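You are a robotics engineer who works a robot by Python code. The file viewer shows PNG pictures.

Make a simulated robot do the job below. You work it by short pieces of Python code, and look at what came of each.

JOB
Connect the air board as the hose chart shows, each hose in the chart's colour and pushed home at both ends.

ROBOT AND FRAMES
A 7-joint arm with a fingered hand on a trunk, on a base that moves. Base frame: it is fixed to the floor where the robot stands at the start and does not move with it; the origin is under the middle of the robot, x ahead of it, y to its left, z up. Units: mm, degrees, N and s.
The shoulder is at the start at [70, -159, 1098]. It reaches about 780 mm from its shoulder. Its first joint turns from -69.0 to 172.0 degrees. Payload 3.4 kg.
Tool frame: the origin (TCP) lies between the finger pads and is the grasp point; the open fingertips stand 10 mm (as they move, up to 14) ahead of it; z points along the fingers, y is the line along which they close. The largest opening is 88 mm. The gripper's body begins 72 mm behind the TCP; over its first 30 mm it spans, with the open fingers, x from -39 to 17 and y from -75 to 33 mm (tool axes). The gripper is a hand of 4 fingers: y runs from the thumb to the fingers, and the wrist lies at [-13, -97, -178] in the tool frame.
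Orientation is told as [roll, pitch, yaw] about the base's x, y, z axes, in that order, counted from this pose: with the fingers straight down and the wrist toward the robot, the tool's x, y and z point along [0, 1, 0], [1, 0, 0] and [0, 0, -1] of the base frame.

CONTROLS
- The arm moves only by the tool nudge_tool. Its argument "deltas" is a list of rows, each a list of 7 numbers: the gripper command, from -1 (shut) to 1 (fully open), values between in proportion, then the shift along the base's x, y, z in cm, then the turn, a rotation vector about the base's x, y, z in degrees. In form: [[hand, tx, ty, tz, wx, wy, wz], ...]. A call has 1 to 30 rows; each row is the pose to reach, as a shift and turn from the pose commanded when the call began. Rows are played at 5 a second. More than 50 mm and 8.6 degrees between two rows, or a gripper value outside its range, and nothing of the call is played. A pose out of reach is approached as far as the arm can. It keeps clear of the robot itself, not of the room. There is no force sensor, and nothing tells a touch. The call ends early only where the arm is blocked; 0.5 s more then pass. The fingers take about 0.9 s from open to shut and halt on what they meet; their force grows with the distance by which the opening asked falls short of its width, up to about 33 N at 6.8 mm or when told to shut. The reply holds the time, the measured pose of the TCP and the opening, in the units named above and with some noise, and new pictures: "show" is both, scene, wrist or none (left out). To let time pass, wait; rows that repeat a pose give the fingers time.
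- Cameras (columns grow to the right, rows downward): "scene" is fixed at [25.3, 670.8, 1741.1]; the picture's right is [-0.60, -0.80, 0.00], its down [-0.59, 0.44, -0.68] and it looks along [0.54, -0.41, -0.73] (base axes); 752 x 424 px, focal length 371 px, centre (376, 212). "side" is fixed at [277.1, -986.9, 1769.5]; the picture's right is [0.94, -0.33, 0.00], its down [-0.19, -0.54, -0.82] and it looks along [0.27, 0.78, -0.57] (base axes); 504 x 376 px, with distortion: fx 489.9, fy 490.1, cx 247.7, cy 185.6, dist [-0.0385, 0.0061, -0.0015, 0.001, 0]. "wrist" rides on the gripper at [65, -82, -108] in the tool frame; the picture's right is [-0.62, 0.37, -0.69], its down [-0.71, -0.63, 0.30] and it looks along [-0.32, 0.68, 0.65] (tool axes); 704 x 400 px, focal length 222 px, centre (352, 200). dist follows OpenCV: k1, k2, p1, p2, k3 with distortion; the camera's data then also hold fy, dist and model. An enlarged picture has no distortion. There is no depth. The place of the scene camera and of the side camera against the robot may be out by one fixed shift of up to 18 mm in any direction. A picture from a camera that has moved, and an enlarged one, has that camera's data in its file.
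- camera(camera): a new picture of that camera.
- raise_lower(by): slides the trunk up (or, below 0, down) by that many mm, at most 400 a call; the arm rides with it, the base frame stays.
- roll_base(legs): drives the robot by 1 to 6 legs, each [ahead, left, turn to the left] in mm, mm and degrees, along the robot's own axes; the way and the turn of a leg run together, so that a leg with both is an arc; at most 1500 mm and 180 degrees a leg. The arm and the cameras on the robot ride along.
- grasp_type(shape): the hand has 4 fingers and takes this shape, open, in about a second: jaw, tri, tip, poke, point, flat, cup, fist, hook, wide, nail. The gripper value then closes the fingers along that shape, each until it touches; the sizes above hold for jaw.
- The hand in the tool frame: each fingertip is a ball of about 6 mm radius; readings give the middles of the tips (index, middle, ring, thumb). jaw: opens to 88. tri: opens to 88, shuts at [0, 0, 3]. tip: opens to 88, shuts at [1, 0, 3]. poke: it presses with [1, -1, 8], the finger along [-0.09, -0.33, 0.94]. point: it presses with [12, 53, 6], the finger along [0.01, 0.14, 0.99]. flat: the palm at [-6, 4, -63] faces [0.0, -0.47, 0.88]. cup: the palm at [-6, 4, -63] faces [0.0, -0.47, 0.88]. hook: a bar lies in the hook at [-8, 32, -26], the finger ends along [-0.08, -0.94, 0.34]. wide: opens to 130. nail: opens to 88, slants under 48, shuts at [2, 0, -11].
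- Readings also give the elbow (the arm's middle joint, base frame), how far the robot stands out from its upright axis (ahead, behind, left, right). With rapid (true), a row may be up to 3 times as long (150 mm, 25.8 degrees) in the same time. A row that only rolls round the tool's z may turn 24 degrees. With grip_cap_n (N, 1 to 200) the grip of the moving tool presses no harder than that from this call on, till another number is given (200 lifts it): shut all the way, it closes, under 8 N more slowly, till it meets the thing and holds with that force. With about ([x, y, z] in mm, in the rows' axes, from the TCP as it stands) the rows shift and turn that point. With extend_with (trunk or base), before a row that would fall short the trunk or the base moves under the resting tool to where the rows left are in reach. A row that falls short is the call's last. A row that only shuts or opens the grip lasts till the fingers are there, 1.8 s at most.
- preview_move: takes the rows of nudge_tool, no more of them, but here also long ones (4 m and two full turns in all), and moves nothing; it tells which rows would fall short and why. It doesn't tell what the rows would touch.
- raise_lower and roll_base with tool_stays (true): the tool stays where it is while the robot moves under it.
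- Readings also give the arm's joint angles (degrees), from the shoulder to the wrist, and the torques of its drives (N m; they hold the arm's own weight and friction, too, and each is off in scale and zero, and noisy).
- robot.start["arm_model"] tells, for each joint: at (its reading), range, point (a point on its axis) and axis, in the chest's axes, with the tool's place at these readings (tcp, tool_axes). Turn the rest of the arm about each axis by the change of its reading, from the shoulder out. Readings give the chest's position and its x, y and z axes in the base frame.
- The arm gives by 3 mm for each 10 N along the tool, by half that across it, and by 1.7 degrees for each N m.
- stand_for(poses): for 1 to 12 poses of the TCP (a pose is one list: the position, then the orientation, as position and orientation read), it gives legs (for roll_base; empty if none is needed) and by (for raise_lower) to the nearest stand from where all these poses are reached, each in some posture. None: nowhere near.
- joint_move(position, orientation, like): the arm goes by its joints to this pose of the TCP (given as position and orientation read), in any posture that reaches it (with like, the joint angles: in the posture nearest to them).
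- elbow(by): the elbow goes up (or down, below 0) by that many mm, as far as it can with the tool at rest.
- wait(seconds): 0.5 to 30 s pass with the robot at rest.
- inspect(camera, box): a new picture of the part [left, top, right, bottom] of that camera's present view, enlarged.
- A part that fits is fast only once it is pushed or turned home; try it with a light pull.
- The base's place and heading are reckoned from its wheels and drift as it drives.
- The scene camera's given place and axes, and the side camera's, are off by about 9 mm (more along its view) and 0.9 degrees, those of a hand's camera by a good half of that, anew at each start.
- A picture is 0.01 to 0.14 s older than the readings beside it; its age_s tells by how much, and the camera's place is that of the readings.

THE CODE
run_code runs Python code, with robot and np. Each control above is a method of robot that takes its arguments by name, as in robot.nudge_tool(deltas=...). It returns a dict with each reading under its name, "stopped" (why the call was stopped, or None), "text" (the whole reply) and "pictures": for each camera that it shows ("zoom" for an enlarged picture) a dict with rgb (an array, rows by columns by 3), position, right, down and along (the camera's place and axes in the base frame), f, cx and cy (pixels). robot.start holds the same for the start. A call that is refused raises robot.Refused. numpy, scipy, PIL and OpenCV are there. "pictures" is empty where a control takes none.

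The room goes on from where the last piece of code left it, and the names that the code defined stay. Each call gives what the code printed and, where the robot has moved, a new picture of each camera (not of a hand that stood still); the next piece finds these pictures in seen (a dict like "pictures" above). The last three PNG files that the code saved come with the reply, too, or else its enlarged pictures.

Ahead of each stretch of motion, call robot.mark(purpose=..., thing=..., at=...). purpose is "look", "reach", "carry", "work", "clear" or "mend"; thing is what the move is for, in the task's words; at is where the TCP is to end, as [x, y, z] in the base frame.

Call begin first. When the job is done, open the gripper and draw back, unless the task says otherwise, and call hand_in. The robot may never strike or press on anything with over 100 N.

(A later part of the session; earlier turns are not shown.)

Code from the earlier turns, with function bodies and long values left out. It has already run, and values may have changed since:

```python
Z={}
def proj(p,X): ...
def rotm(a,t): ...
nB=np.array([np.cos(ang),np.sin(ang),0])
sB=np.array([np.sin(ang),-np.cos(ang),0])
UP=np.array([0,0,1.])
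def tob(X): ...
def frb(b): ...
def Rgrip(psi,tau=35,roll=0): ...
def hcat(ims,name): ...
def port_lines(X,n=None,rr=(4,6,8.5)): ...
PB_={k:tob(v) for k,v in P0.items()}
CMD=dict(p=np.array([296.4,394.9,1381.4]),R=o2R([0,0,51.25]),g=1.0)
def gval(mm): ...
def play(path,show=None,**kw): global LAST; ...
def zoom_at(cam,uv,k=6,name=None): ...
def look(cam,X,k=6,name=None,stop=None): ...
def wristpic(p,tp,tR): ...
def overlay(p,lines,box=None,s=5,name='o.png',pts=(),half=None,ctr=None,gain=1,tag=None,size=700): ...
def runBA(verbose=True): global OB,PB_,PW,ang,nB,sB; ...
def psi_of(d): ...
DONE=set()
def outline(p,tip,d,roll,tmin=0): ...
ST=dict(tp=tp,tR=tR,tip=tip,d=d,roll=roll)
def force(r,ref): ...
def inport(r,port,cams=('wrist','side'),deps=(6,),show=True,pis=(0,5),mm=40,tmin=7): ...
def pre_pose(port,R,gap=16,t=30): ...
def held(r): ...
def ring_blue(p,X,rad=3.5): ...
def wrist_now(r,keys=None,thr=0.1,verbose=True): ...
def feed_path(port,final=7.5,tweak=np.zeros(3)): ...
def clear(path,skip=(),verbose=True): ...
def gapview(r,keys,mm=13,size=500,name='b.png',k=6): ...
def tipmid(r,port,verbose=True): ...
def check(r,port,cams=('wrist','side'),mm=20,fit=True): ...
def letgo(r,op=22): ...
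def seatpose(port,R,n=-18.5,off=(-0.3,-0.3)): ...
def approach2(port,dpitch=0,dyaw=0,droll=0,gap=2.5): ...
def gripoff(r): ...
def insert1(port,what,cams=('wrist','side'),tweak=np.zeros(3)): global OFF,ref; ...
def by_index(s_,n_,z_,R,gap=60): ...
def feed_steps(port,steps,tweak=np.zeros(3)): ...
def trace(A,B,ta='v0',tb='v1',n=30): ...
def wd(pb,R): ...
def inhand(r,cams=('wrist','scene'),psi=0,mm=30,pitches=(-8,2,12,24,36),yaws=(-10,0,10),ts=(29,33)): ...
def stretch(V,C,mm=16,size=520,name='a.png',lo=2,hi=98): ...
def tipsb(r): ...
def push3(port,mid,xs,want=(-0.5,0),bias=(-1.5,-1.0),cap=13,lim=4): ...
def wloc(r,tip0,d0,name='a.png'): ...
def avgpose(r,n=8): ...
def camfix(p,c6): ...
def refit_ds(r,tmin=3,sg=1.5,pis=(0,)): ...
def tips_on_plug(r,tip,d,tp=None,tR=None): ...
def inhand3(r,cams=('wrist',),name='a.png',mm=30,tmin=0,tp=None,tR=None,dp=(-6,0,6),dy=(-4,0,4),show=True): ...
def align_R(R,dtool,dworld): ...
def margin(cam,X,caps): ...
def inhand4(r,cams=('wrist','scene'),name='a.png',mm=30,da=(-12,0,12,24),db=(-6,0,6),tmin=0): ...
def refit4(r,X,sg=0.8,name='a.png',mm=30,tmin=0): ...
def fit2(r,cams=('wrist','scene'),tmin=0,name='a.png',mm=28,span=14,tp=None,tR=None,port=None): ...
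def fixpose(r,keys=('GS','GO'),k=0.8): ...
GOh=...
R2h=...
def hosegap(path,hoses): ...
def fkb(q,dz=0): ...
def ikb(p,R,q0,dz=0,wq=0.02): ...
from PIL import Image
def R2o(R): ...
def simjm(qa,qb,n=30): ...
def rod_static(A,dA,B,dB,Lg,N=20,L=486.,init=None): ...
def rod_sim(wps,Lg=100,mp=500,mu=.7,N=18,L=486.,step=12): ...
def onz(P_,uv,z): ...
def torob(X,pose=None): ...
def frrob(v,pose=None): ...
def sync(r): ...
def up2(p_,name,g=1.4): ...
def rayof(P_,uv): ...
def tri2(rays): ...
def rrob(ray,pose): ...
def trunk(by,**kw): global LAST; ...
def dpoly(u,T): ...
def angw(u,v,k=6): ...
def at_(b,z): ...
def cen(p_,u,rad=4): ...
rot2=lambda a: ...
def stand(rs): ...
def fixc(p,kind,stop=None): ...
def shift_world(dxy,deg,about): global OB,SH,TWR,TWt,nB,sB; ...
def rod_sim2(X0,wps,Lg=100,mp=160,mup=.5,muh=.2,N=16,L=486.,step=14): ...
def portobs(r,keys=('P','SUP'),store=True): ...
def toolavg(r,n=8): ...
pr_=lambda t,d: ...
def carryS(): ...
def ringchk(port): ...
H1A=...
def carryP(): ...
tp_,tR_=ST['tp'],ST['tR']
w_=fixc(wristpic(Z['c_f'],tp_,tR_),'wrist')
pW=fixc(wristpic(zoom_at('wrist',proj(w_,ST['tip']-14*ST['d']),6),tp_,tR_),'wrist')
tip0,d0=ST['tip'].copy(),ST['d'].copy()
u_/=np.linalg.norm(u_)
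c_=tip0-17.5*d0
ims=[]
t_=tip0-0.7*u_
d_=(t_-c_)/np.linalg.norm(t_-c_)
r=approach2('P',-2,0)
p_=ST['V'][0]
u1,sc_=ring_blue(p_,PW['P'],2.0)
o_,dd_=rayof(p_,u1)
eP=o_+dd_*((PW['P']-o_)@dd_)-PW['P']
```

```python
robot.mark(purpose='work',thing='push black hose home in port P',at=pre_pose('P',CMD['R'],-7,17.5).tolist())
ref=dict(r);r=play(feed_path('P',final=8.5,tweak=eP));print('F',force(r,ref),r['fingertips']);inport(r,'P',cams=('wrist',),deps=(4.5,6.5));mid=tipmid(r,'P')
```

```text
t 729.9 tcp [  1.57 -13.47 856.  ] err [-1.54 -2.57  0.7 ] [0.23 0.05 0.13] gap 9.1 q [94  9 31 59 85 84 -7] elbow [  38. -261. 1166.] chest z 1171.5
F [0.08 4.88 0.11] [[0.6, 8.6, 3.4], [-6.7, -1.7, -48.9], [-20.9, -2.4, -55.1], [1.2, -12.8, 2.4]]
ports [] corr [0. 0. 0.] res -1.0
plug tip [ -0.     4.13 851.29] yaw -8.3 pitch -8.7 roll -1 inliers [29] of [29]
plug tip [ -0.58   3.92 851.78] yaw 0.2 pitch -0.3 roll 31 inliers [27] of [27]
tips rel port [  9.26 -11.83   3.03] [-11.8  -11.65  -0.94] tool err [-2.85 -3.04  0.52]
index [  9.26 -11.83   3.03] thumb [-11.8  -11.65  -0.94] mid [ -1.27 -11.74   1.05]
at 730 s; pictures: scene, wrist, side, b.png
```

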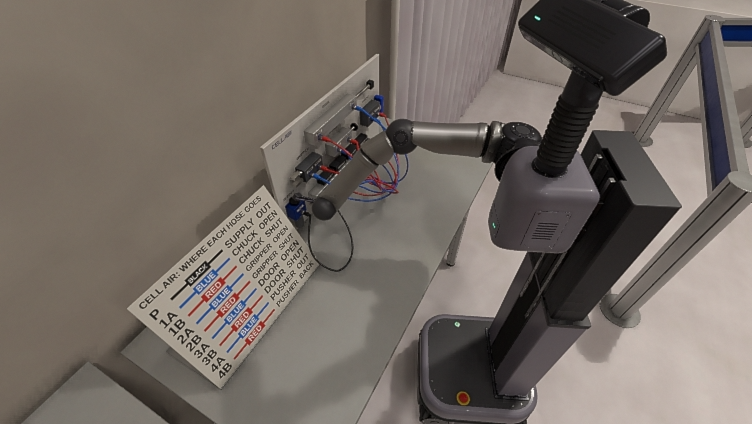

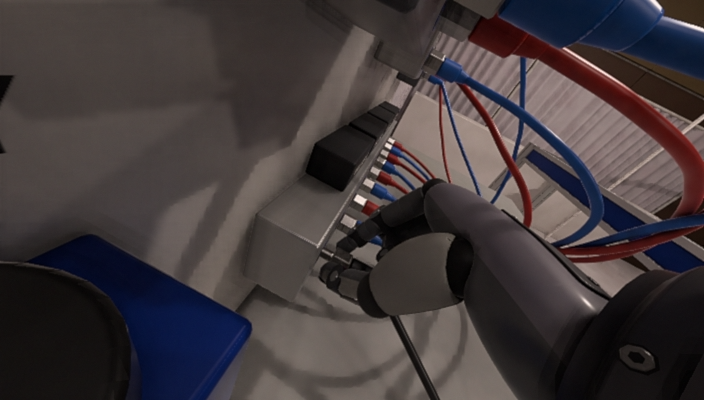

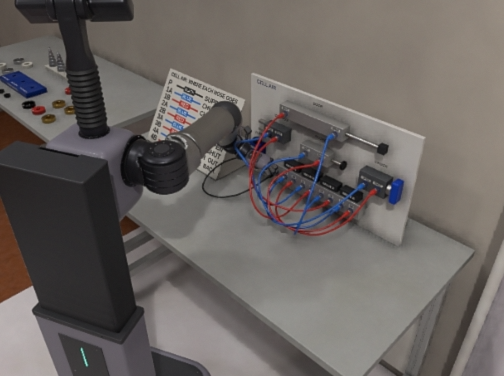

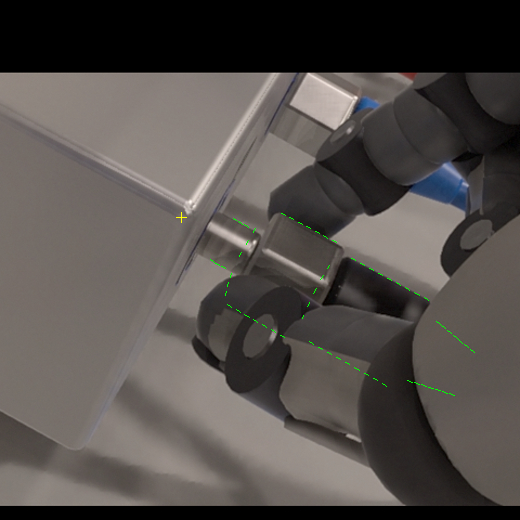

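```python
clear([(CMD['p']+3.5*nB,CMD['R'],-1)])
r,mid=push3('P',mid,(1.5,3.5),want=(-0.9,0.6),bias=(-2,-1.2),cap=13);gapview(r,['P'],mm=24)
```

```text
clear [('man', (np.float64(8.3), 'ix', 0)), ('plug1A', (np.float64(18.5), 'kn2', 0)), ('sup', (np.float64(21.3), 'cam', 0)), ('board', (np.float64(23.3), 'cam', 0))]
t 730.9 tcp [  0.17 -10.89 854.7 ] err [-2.84 -3.48  0.13] [0.23 0.05 0.03] gap 8.3 q [93  9 31 57 85 84 -8] elbow [  35. -263. 1161.] chest z 1171.5
F [ 0.18  6.84 -0.37] [0.6, 8.6, 3.4] [1.9, -12.7, 2.2]
index [ 8.47 -9.28  2.53] thumb [-12.61  -8.55  -0.93] mid [-2.07 -8.91  0.8 ]
at 731 s; pictures: scene, wrist, side, b.png
```

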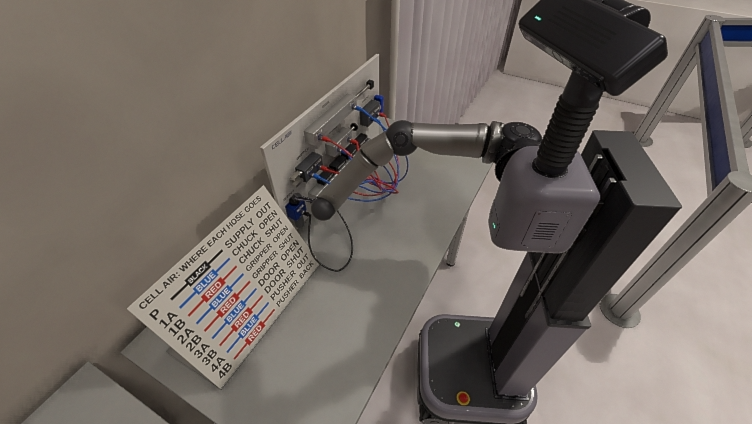

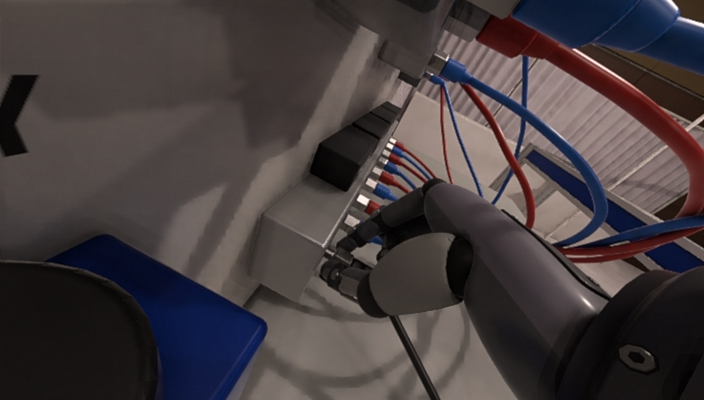

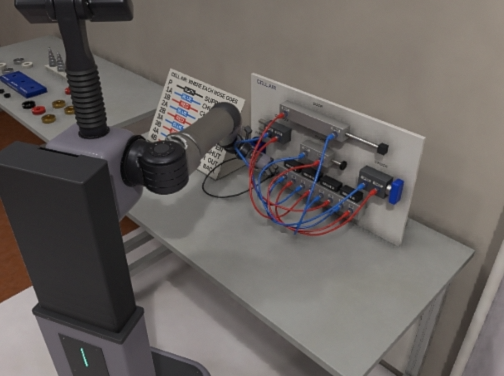

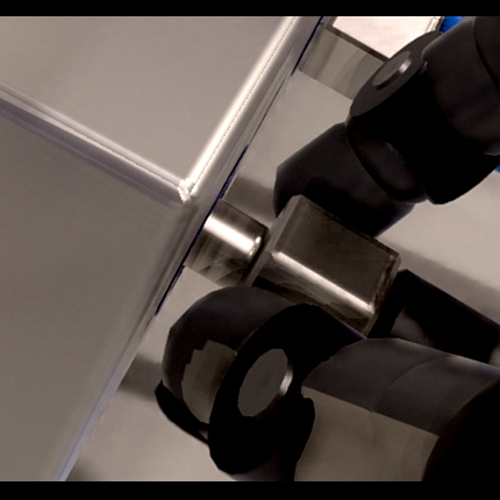

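```python
Rn=Rgrip(-1,33,-13);e_=np.array(r['position'])-CMD['p'];a_=CMD['p']+nB*(e_@nB+0.8);p_=seatpose('P',Rn,-26.5,(1.8,-2.0))
path=[(a_,CMD['R'],-1),(a_,CMD['R'],gval(25)),(a_*.7+p_*.3,rotm(sB,np.radians(1.2))@CMD['R'],gval(25)),(a_*.25+p_*.75,Rn,gval(25)),(p_,Rn,gval(21)),(p_,Rn,gval(21))];clear(path);print(hosegap(path,[GOh,R2h,H1A]))
robot.mark(purpose='reach',thing='sleeve of the black plug in port P',at=p_.tolist())
r=play(path);ref=dict(r);print(r['fingertips']);inport(r,'P',cams=('wrist',),deps=(4.5,6),pis=(0,4));mid=tipmid(r,'P')
```

```text
clear [('man', (np.float64(11.0), 'ix', 1)), ('plug1A', (np.float64(15.4), 'kn2', 3)), ('sup', (np.float64(21.0), 'cam', 1)), ('board', (np.float64(26.0), 'cam', 0))]
(np.float64(18.2), 'w2', 1, 0)
t 733.5 tcp [  0.63 -29.09 852.5 ] err [-1.48 -0.61  0.2 ] [0.36 0.17 0.11] gap 17.9 q [96 10 30 67 82 84  3] elbow [  40. -260. 1175.] chest z 1171.0
[[0.0, 17.3, 3.9], [-6.5, -2.6, -39.7], [-21.1, -5.9, -46.9], [0.0, -18.7, 3.0]]
ports [('P', 0.22)] corr [ 0.05 -0.28  0.23] res 0.1
plug tip [ -0.26   4.98 852.59] yaw 2.2 pitch 2.0 roll 4 inliers [57] of [59]
plug tip [ -0.26   5.99 852.22] yaw 0.5 pitch -0.4 roll 31 inliers [55] of [56]
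tips rel port [ 17.42 -27.66   1.35] [-17.88 -27.64  -5.8 ] tool err [-2.32 -1.05  0.69]
index [ 17.42 -27.66   1.35] thumb [-17.88 -27.64  -5.8 ] mid [ -0.23 -27.65  -2.22]
at 734 s; pictures: scene, wrist, side, b.png
```

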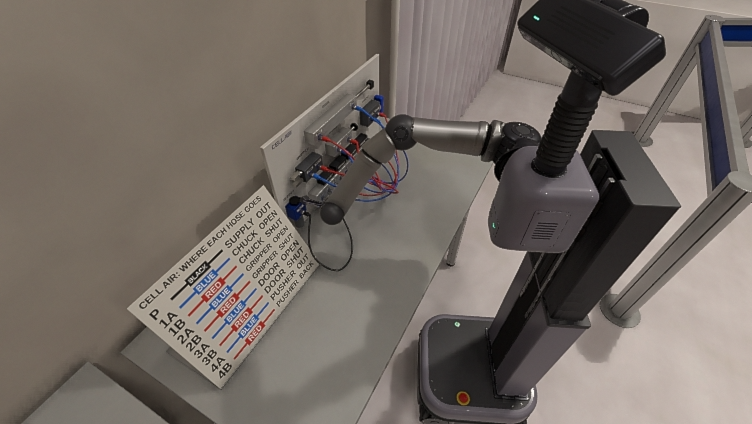

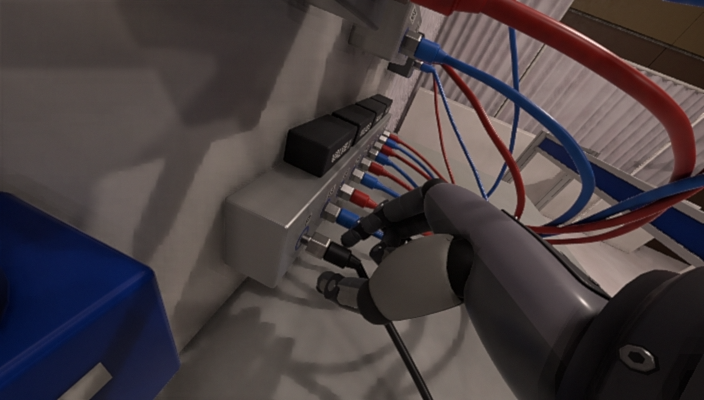

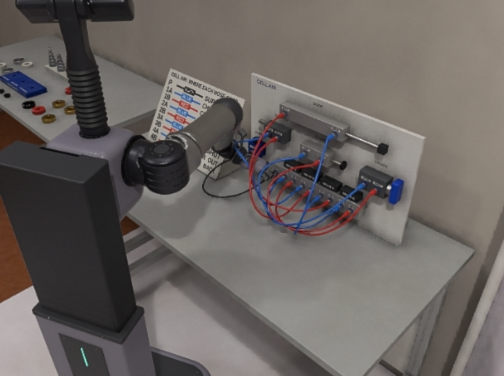

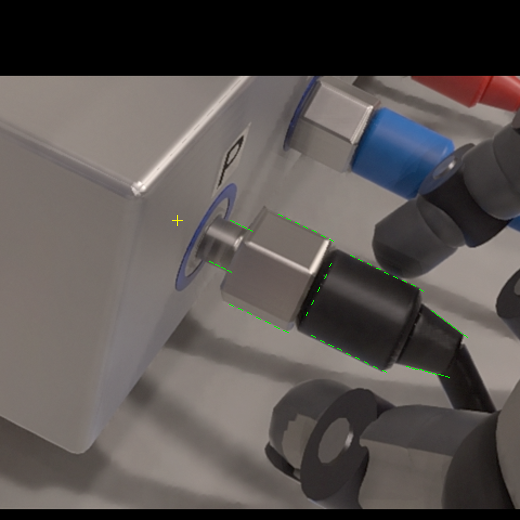

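```python
robot.mark(purpose='work',thing='push black hose home in port P',at=seatpose('P',CMD['R']).tolist())
p_=CMD['p']+0.3*UP+0.3*sB+0.8*nB
r=play([(p_,CMD['R'],-1)]*3,grip_cap_n=11);print('F',force(r,ref),r['fingertips']);inport(r,'P',cams=('wrist',),deps=(6,),pis=(0,3));mid=tipmid(r,'P')
```

```text
t 735.3 tcp [ -0.67 -28.11 851.5 ] err [-3.08 -0.43 -1.1 ] [0.36 0.17 0.11] gap 10.2 q [96 10 30 67 82 84  3] elbow [  40. -260. 1175.] chest z 1171.0
F [-0.46  0.99  0.92] [[1.3, 10.1, 2.3], [-7.4, -1.6, -47.0], [-21.6, -5.9, -52.7], [-0.2, -9.4, 1.2]]
ports [('P', 0.19)] corr [ 0.03 -0.99  0.5 ] res 0.2
plug tip [ -0.38   6.43 852.16] yaw 2.7 pitch 0.6 roll 32 inliers [47] of [49]
plug tip [ -1.06   6.93 852.69] yaw 7.5 pitch 4.8 roll 33 inliers [39] of [42]
tips rel port [ 10.68 -26.25   1.15] [ -8.4  -27.82  -3.  ] tool err [-1.89 -0.76 -0.23]
index [ 10.68 -26.25   1.15] thumb [ -8.4  -27.82  -3.  ] mid [  1.14 -27.03  -0.93]
at 735 s; pictures: scene, wrist, side, b.png
```

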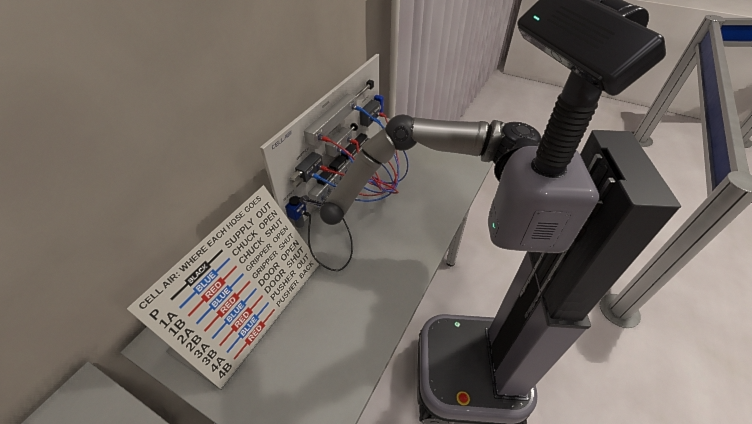

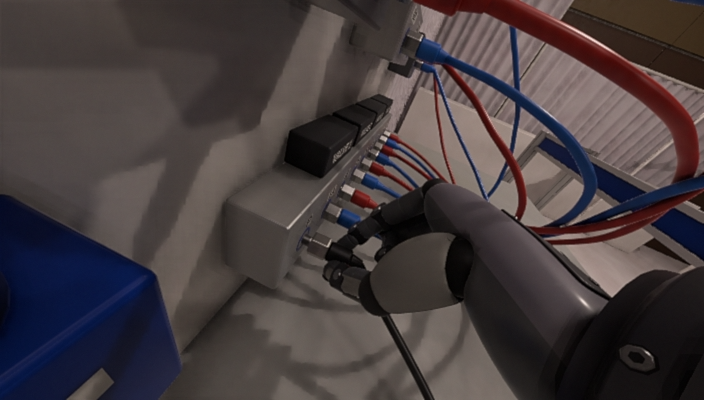

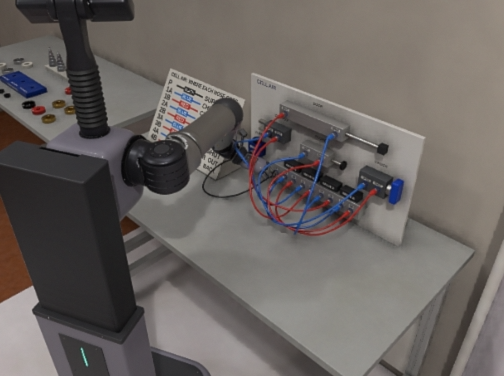

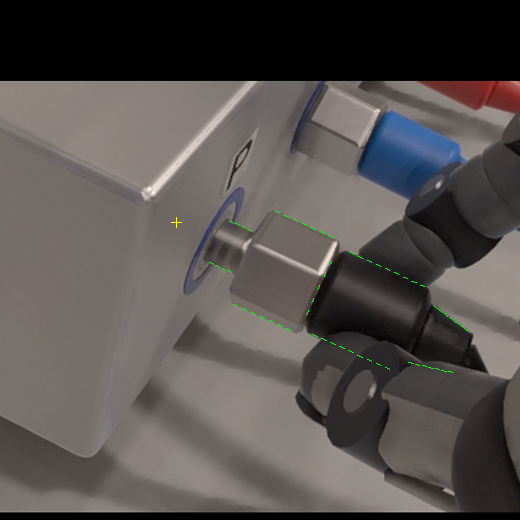

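```python
r,mid=push3('P',mid,(1.5,4,6.5,8.5),want=(0.5,-1.3),bias=(-1.5,-1.2),cap=14);gapview(r,['P'],mm=26)
```

```text
t 736.7 tcp [  1.51 -25.73 852.7 ] err [ 0.6  -6.55  1.15] [ 0.06  0.35 -0.16] gap 8.9 q [95  9 30 64 83 84  1] elbow [  40. -257. 1172.] chest z 1171.2
F [-3.34 13.06 -0.13] [9.0, 9.3, 3.0] [0.8, -9.0, 3.0]
index [ 10.   -16.77   4.32] thumb [ -6.98 -23.34  -4.07] mid [  1.51 -20.06   0.12]
at 737 s; pictures: scene, wrist, side, b.png
```

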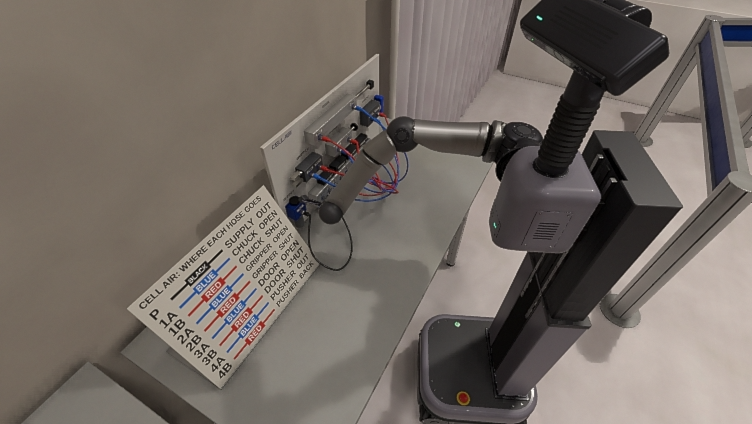

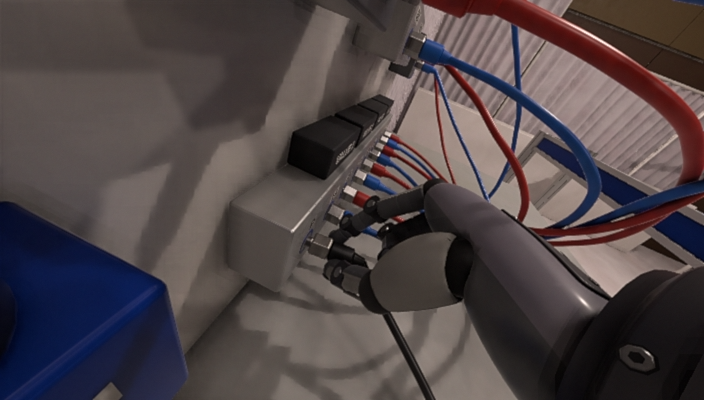

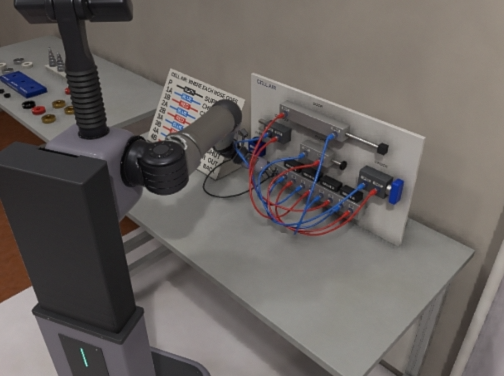

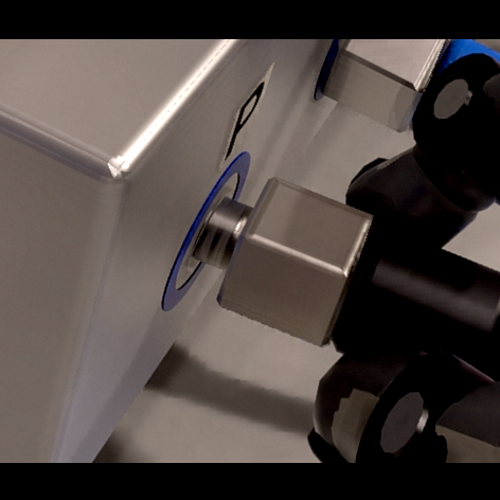

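```python
e_=np.array(r['position'])-CMD['p'];Rn=CMD['R'];p_=seatpose('P',Rn,-24.5,(1.4,-2.9));a_=CMD['p']+nB*(e_@nB+0.3)+1.0*sB
robot.mark(purpose='mend',thing='sleeve of the black plug in port P',at=p_.tolist())
r=play([(a_,Rn,-1),(a_,Rn,gval(22)),(p_,Rn,gval(22)),(p_,Rn,gval(22))]);ref=dict(r);print(r['fingertips']);inport(r,'P',cams=('wrist',),deps=(6.5,8),pis=(0,3));mid=tipmid(r,'P')
```

```text
t 738.5 tcp [  0.4  -27.07 851.1 ] err [-1.31 -0.59 -0.3 ] [0.27 0.13 0.01] gap 21.5 q [96 10 30 66 82 84  2] elbow [  41. -263. 1173.] chest z 1170.4
[[-0.2, 16.9, 4.0], [-8.1, -4.7, -39.8], [-21.6, -5.6, -46.8], [0.0, -18.5, 2.4]]
ports [('P', 0.18)] corr [-0.07 -0.06 -0.  ] res 0.0
plug tip [ -0.17   8.01 852.1 ] yaw 0.4 pitch -0.9 roll 25 inliers [55] of [56]
plug tip [ -0.18   8.   852.1 ] yaw 0.4 pitch -0.9 roll 25 inliers [55] of [56]
tips rel port [ 17.48 -24.91  -0.98] [-17.38 -25.09  -7.34] tool err [-1.51 -0.18 -0.48]
index [ 17.52 -24.92  -0.95] thumb [-17.34 -25.1   -7.31] mid [  0.09 -25.01  -4.13]
at 739 s; pictures: scene, wrist, side, b.png
```

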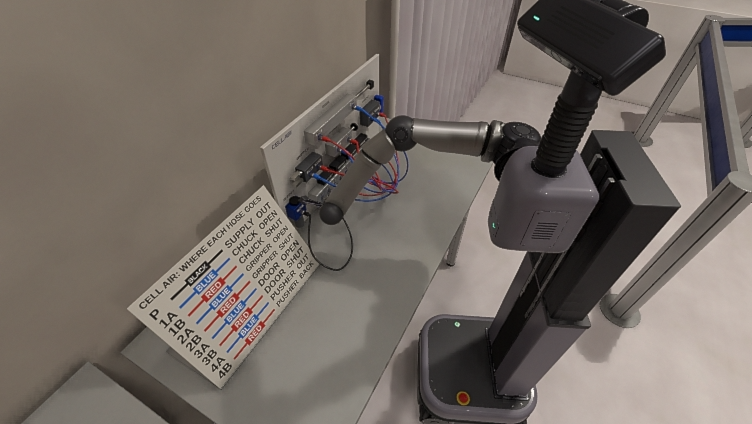

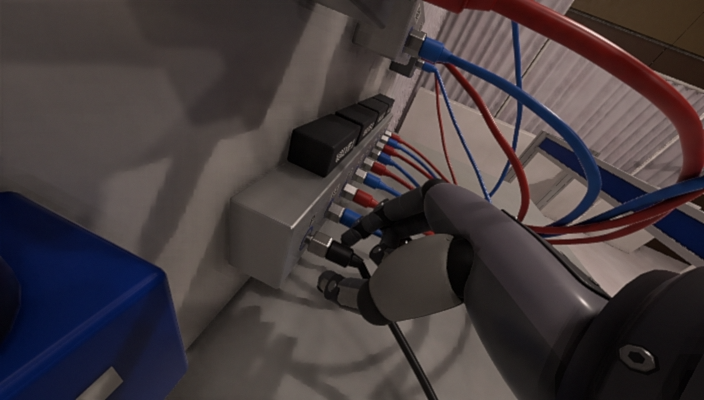

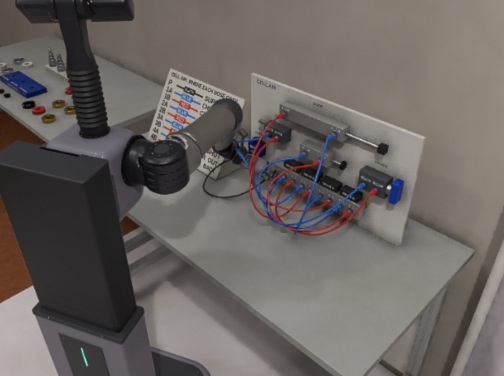

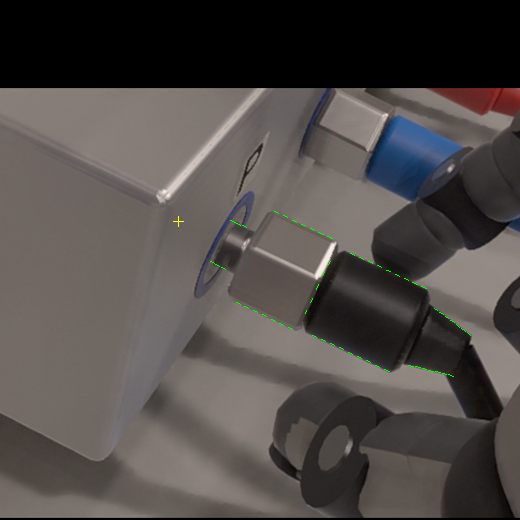

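```python
robot.mark(purpose='work',thing='push black hose home in port P',at=seatpose('P',CMD['R']).tolist())
p_=CMD['p']+0.8*UP+1.2*nB
r=play([(p_,CMD['R'],-1)]*3,grip_cap_n=11);print('F',force(r,ref),r['fingertips']);mid=tipmid(r,'P');gapview(r,['P'],mm=26)
```

```text
t 739.9 tcp [  1.74 -25.06 850.6 ] err [ 0.03  0.22 -1.6 ] [ 0.   -0.    0.01] gap 8.0 q [96 10 30 65 82 84  2] elbow [  42. -259. 1174.] chest z 1170.4
F [-1.88  2.26  0.59] [[3.1, 8.0, 4.1], [-7.4, -3.1, -43.6], [-20.7, -5.7, -50.3], [-0.4, -11.9, 2.5]]
index [  9.66 -20.64  -0.7 ] thumb [ -9.67 -24.12  -5.73] mid [ -0.01 -22.38  -3.21]
at 740 s; pictures: scene, wrist, side, b.png
```

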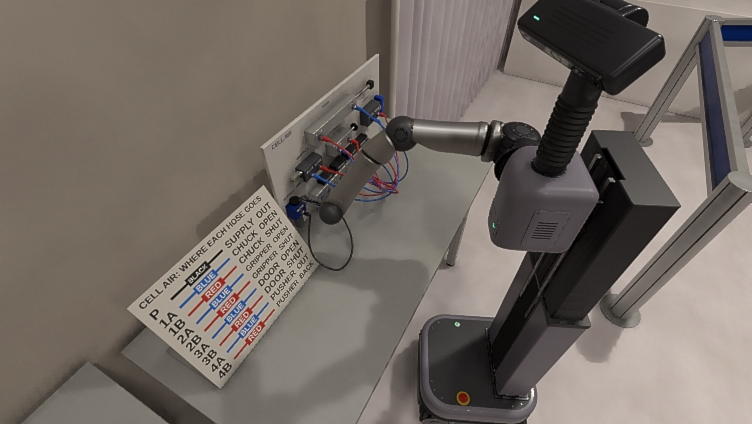

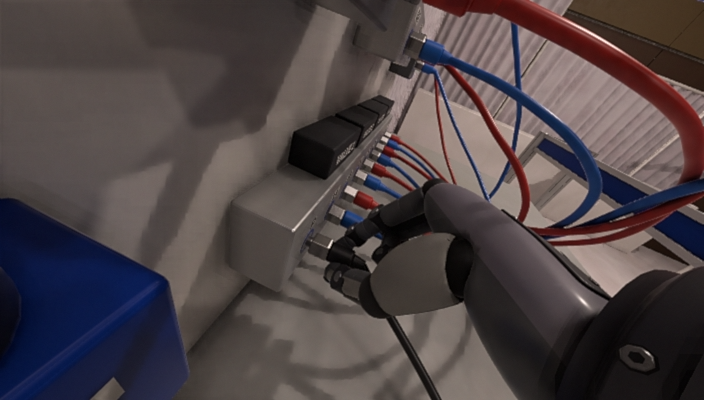

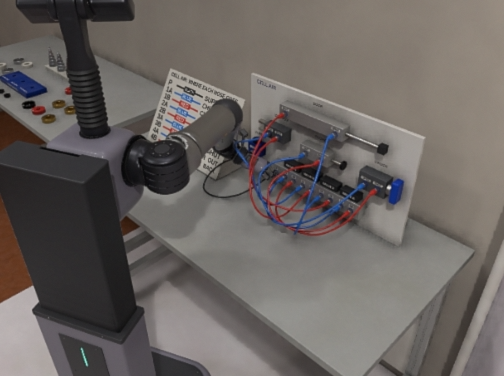

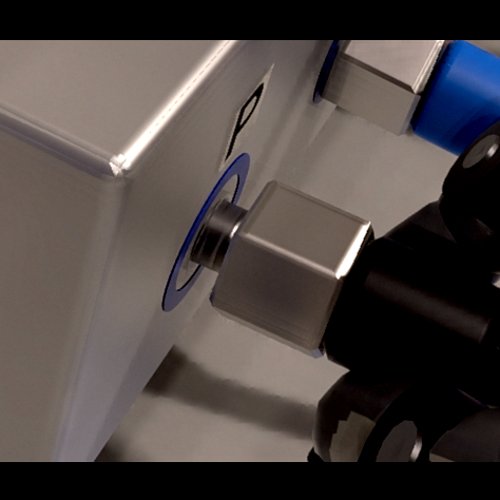

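```python
r,mid=push3('P',mid,(2,5,8,10.5,12),want=(0.9,-2.3),bias=(-1.0,-0.3),cap=15);gapview(r,['P'],mm=22)
```

```text
t 741.3 tcp [ -0.52 -19.7  850.1 ] err [-2.33 -6.42 -2.78] [-0.3  0.4 -0.1] gap 6.5 q [94  9 30 62 83 84  0] elbow [  37. -263. 1165.] chest z 1170.4
F [-1.95 13.32  5.95] [0.8, 6.8, 3.9] [-2.4, -8.1, 0.2]
index [  7.87 -17.29  -3.6 ] thumb [ -7.04 -21.72  -5.61] mid [  0.41 -19.51  -4.6 ]
at 741 s; pictures: scene, wrist, side, b.png
```

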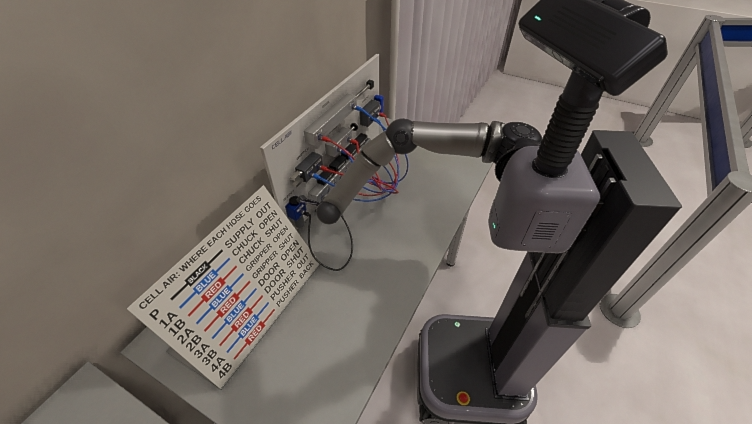

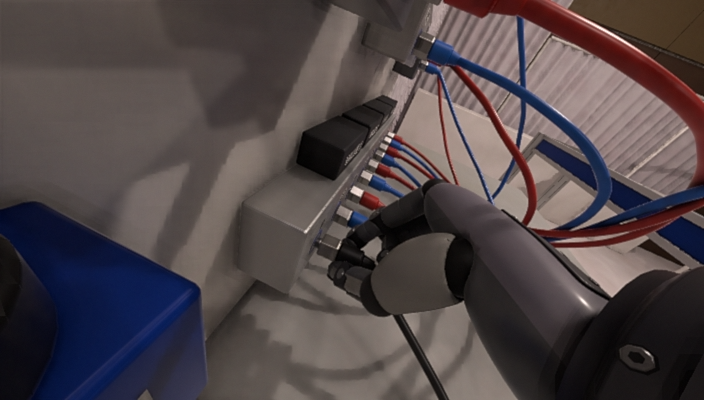

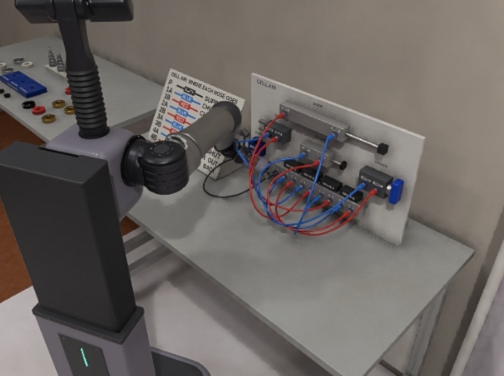

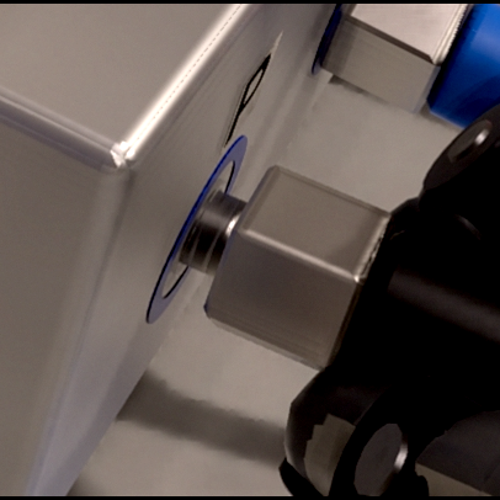

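```python
e_=np.array(r['position'])-CMD['p'];Rn=CMD['R'];p_=seatpose('P',Rn,-37.5,(1.2,-1.6));a_=CMD['p']+nB*(e_@nB+0.3)+UP*e_[2]*.8
robot.mark(purpose='mend',thing='black plug in port P',at=p_.tolist())
r=play([(a_,Rn,-1),(a_,Rn,gval(23)),((a_+p_)/2,Rn,gval(23)),(p_,Rn,gval(23)),(p_,Rn,gval(23))]);ref=dict(r);print(r['fingertips']);inport(r,'P',cams=('wrist',),deps=(6.5,8),pis=(0,3));mid=tipmid(r,'P')
print('nominal mid',tob(ST['tp']+ST['tR']@np.array([0.7,-0.8,2.9]))-PB_['P'])
```

```text
t 743.4 tcp [  0.84 -39.91 852.  ] err [-0.67 -0.43 -0.7 ] [-0.05 -0.13  0.03] gap 23.7 q [97 10 30 70 82 85  5] elbow [  40. -257. 1182.] chest z 1171.0
[[0.3, 16.8, 3.6], [-6.8, -2.7, -39.1], [-20.4, -6.5, -45.8], [0.3, -17.6, 2.7]]
ports [('P', 0.31)] corr [-0.05 -0.28  0.14] res 0.1
plug tip [  0.03   7.78 852.01] yaw -1.6 pitch -4.1 roll 20 inliers [59] of [59]
plug tip [  0.22   7.71 851.8 ] yaw -2.0 pitch -4.5 roll 21 inliers [58] of [60]
tips rel port [ 18.1  -37.95   1.26] [-15.58 -37.82  -5.79] tool err [-0.46 -0.37 -0.23]
index [ 18.1  -37.95   1.26] thumb [-15.58 -37.82  -5.79] mid [  1.26 -37.89  -2.26]
nominal mid [  0.77 -37.68  -1.94]
at 743 s; pictures: scene, wrist, side, b.png
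```

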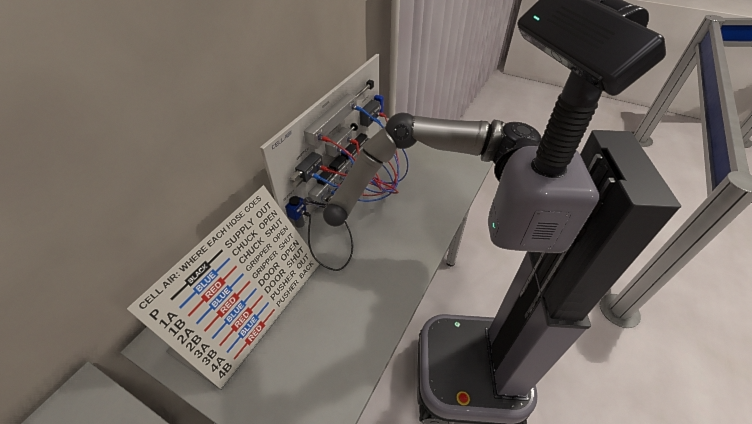

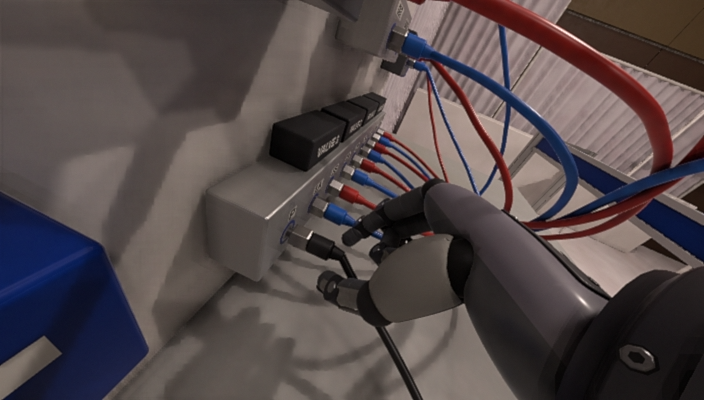

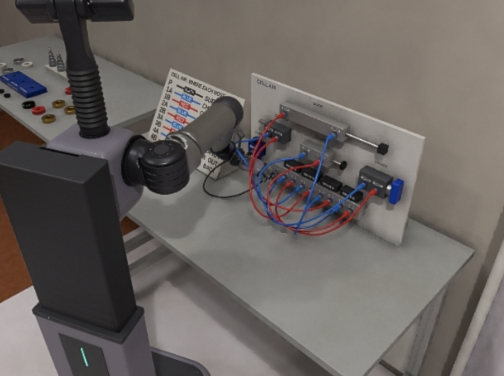

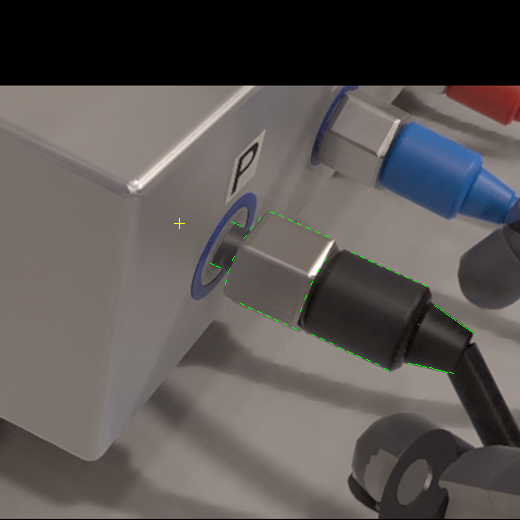

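```python
robot.mark(purpose='work',thing='push black hose home in port P',at=seatpose('P',CMD['R'],-32).tolist())
p_=CMD['p']+3.2*UP-1.0*sB+0.8*nB
r=play([(p_,CMD['R'],gval(23))]+[(p_,CMD['R'],-1)]*3,grip_cap_n=9);print('F',force(r,ref),r['fingertips']);inport(r,'P',cams=('wrist',),deps=(8,),pis=(-3,0));mid=tipmid(r,'P')
print('nominal mid',tob(ST['tp']+ST['tR']@np.array([0.7,-0.8,2.9]))-PB_['P'])
```

```text
t 745.7 tcp [ -1.08 -40.18 855.4 ] err [-1.59 -1.5  -0.5 ] [-0.    0.   -0.09] gap 2.1 q [98 10 30 70 82 85  5] elbow [  42. -260. 1185.] chest z 1171.0
F [-1.61  2.7  -0.13] [[0.7, 5.0, 3.8], [-7.3, -2.6, -47.0], [-20.6, -5.3, -52.4], [-0.1, -10.4, 1.7]]
ports [('P', 0.3)] corr [-0.59 -1.04  0.05] res 0.2
plug tip [  0.1    7.8  852.01] yaw -3.5 pitch -1.0 roll 24 inliers [53] of [53]
plug tip [ -1.58   5.08 852.6 ] yaw -7.7 pitch -12.3 roll 15 inliers [43] of [52]
tips rel port [  5.63 -37.89   1.68] [ -9.71 -39.42  -0.48] tool err [-0.43 -1.76 -0.37]
index [  5.63 -37.89   1.68] thumb [ -9.71 -39.42  -0.48] mid [ -2.04 -38.66   0.6 ]
nominal mid [ -0.2  -38.27   1.12]
at 746 s; pictures: scene, wrist, side, b.png
```

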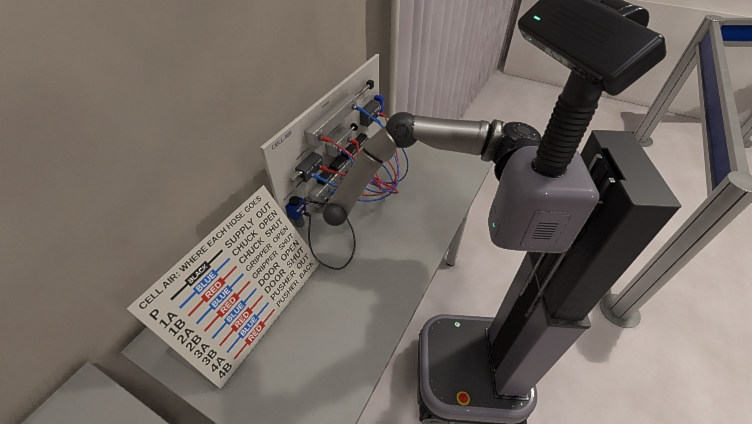

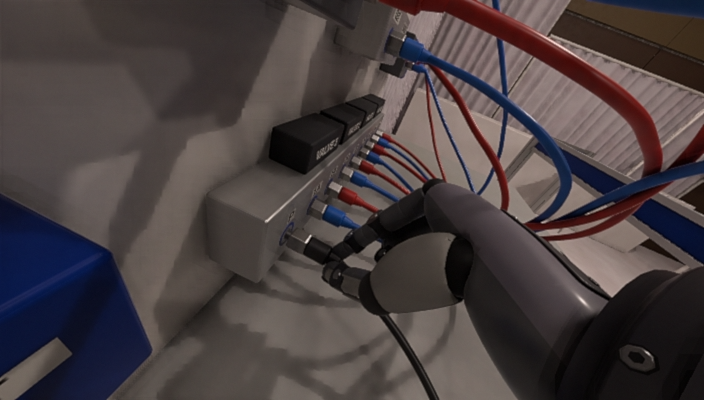

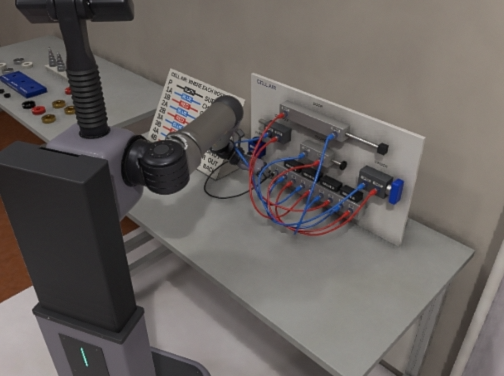

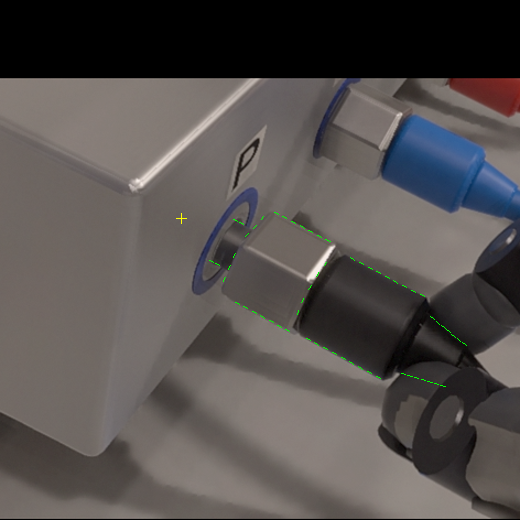

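```python
r,mid=push3('P',mid,(1,3.5,6.5,9),want=(0.2,-0.2),bias=(-1.0,-1.0),cap=10);gapview(r,['P'],mm=30)
```

```text
t 747.1 tcp [  2.35 -35.3  854.6 ] err [ 0.2  -5.62  0.1 ] [-0.08  0.18 -0.13] gap 1.3 q [97 10 30 68 83 85  4] elbow [  44. -258. 1180.] chest z 1170.0
F [-2.61 11.7  -1.71] [3.2, 5.0, 4.0] [-1.8, -10.0, 2.1]
index [  7.66 -30.68   1.85] thumb [ -6.81 -35.62  -2.61] mid [  0.43 -33.15  -0.38]
at 747 s; pictures: scene, wrist, side, b.png
```

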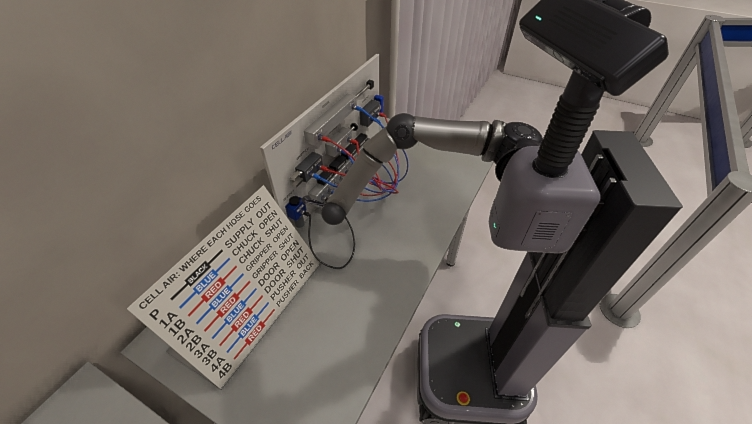

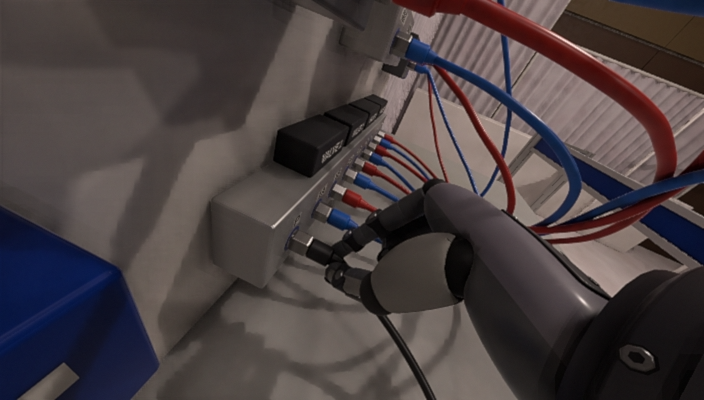

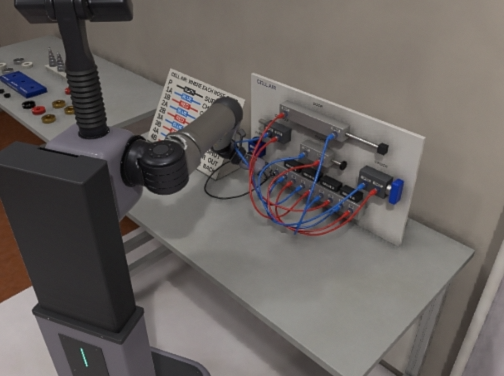

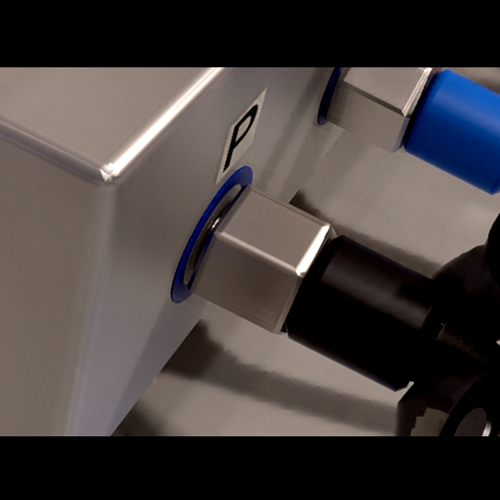

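```python
r,mid=push3('P',mid,(2,4,5.5),want=(0.8,-0.2),bias=(-1.0,-0.5),cap=10);gapview(r,['P'],mm=30)
```

```text
t 748.1 tcp [  1.45 -33.51 855.6 ] err [-0.71 -9.33  1.1 ] [-0.13  0.26 -0.16] gap 1.3 q [96 10 30 67 83 84  2] elbow [  44. -260. 1175.] chest z 1170.2
F [-2.99 19.69 -2.68] [3.1, 5.4, 3.7] [-1.8, -10.0, 2.1]
index [  7.44 -28.98   3.02] thumb [ -7.37 -33.69  -1.71] mid [  0.03 -31.33   0.66]
at 748 s; pictures: scene, wrist, side, b.png
```

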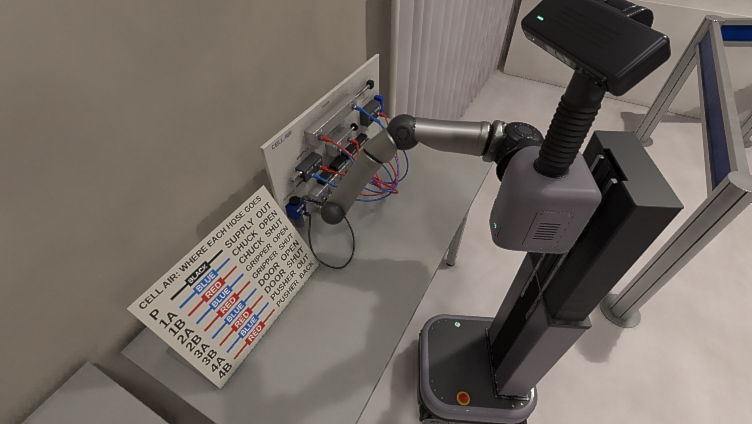

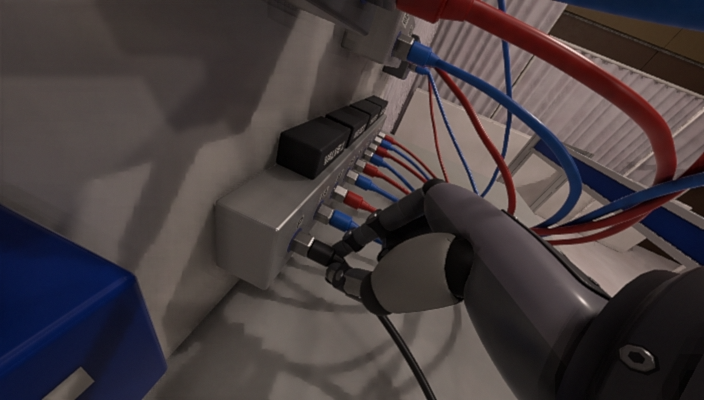

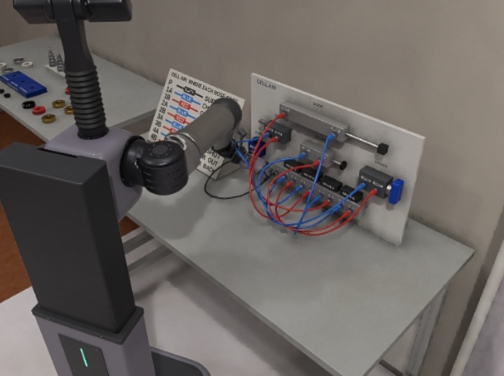

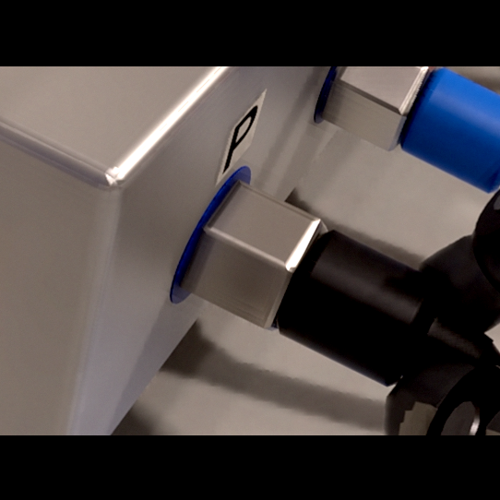

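```python
robot.mark(purpose='clear',thing='black hose at port P',at=frb([-60,-330,930]).tolist())
r=letgo(r,24);print(r['fingertips']);DONE.add('P')
def seatsheet(r,keys,name,mm=24,size=380,cols=4):
    tp,tR=wrist_now(r,verbose=False);w=fixc(wristpic(Z['c_f'],tp,tR),'wrist');w.update(f=222.4,cx=352,cy=200);ims=[]
    for k in keys:
        C=PW[k]-12*nB;uv=proj(w,C)
        if (C-w['position'])@w['along']<20 or not(5<uv[0]<699 and 5<uv[1]<395): print(k,'out of view');continue
        p=fixc(wristpic(zoom_at('wrist',uv,6),tp,tR),'wrist');ls=port_lines(PW[k],rr=(9,))+port_lines(PW[k]-28*nB,rr=(6.5,))
        ims.append(overlay(p,ls,name=None,ctr=C,half=mm*p['f']/((C-p['position'])@p['along']),gain=1.8,size=size,tag=k))
    o=Image.new('RGB',(size*cols,size*((len(ims)+cols-1)//cols)));[o.paste(i if isinstance(i,Image.Image) else Image.fromarray(i),(size*(j%cols),size*(j//cols))) for j,i in enumerate(ims)];o.save(name)
seatsheet(r,['P','1A','1B','2A','2B','3A','3B','4A','4B','PO','PB','GS'],'a.png')
```

```text
t 749.0 tcp [  0.34 -35.3  855.8 ] err [-1.08 -1.33  0.14] [-0.    0.   -0.09] gap 24.3 q [97 10 30 69 82 85  4] elbow [  41. -259. 1182.] chest z 1170.4
[[0.6, 18.6, 3.1], [-7.0, -2.6, -39.6], [-21.3, -6.3, -47.0], [-0.2, -18.6, 2.3]]
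GS out of view
at 749 s; pictures: scene, wrist, side, a.png
```

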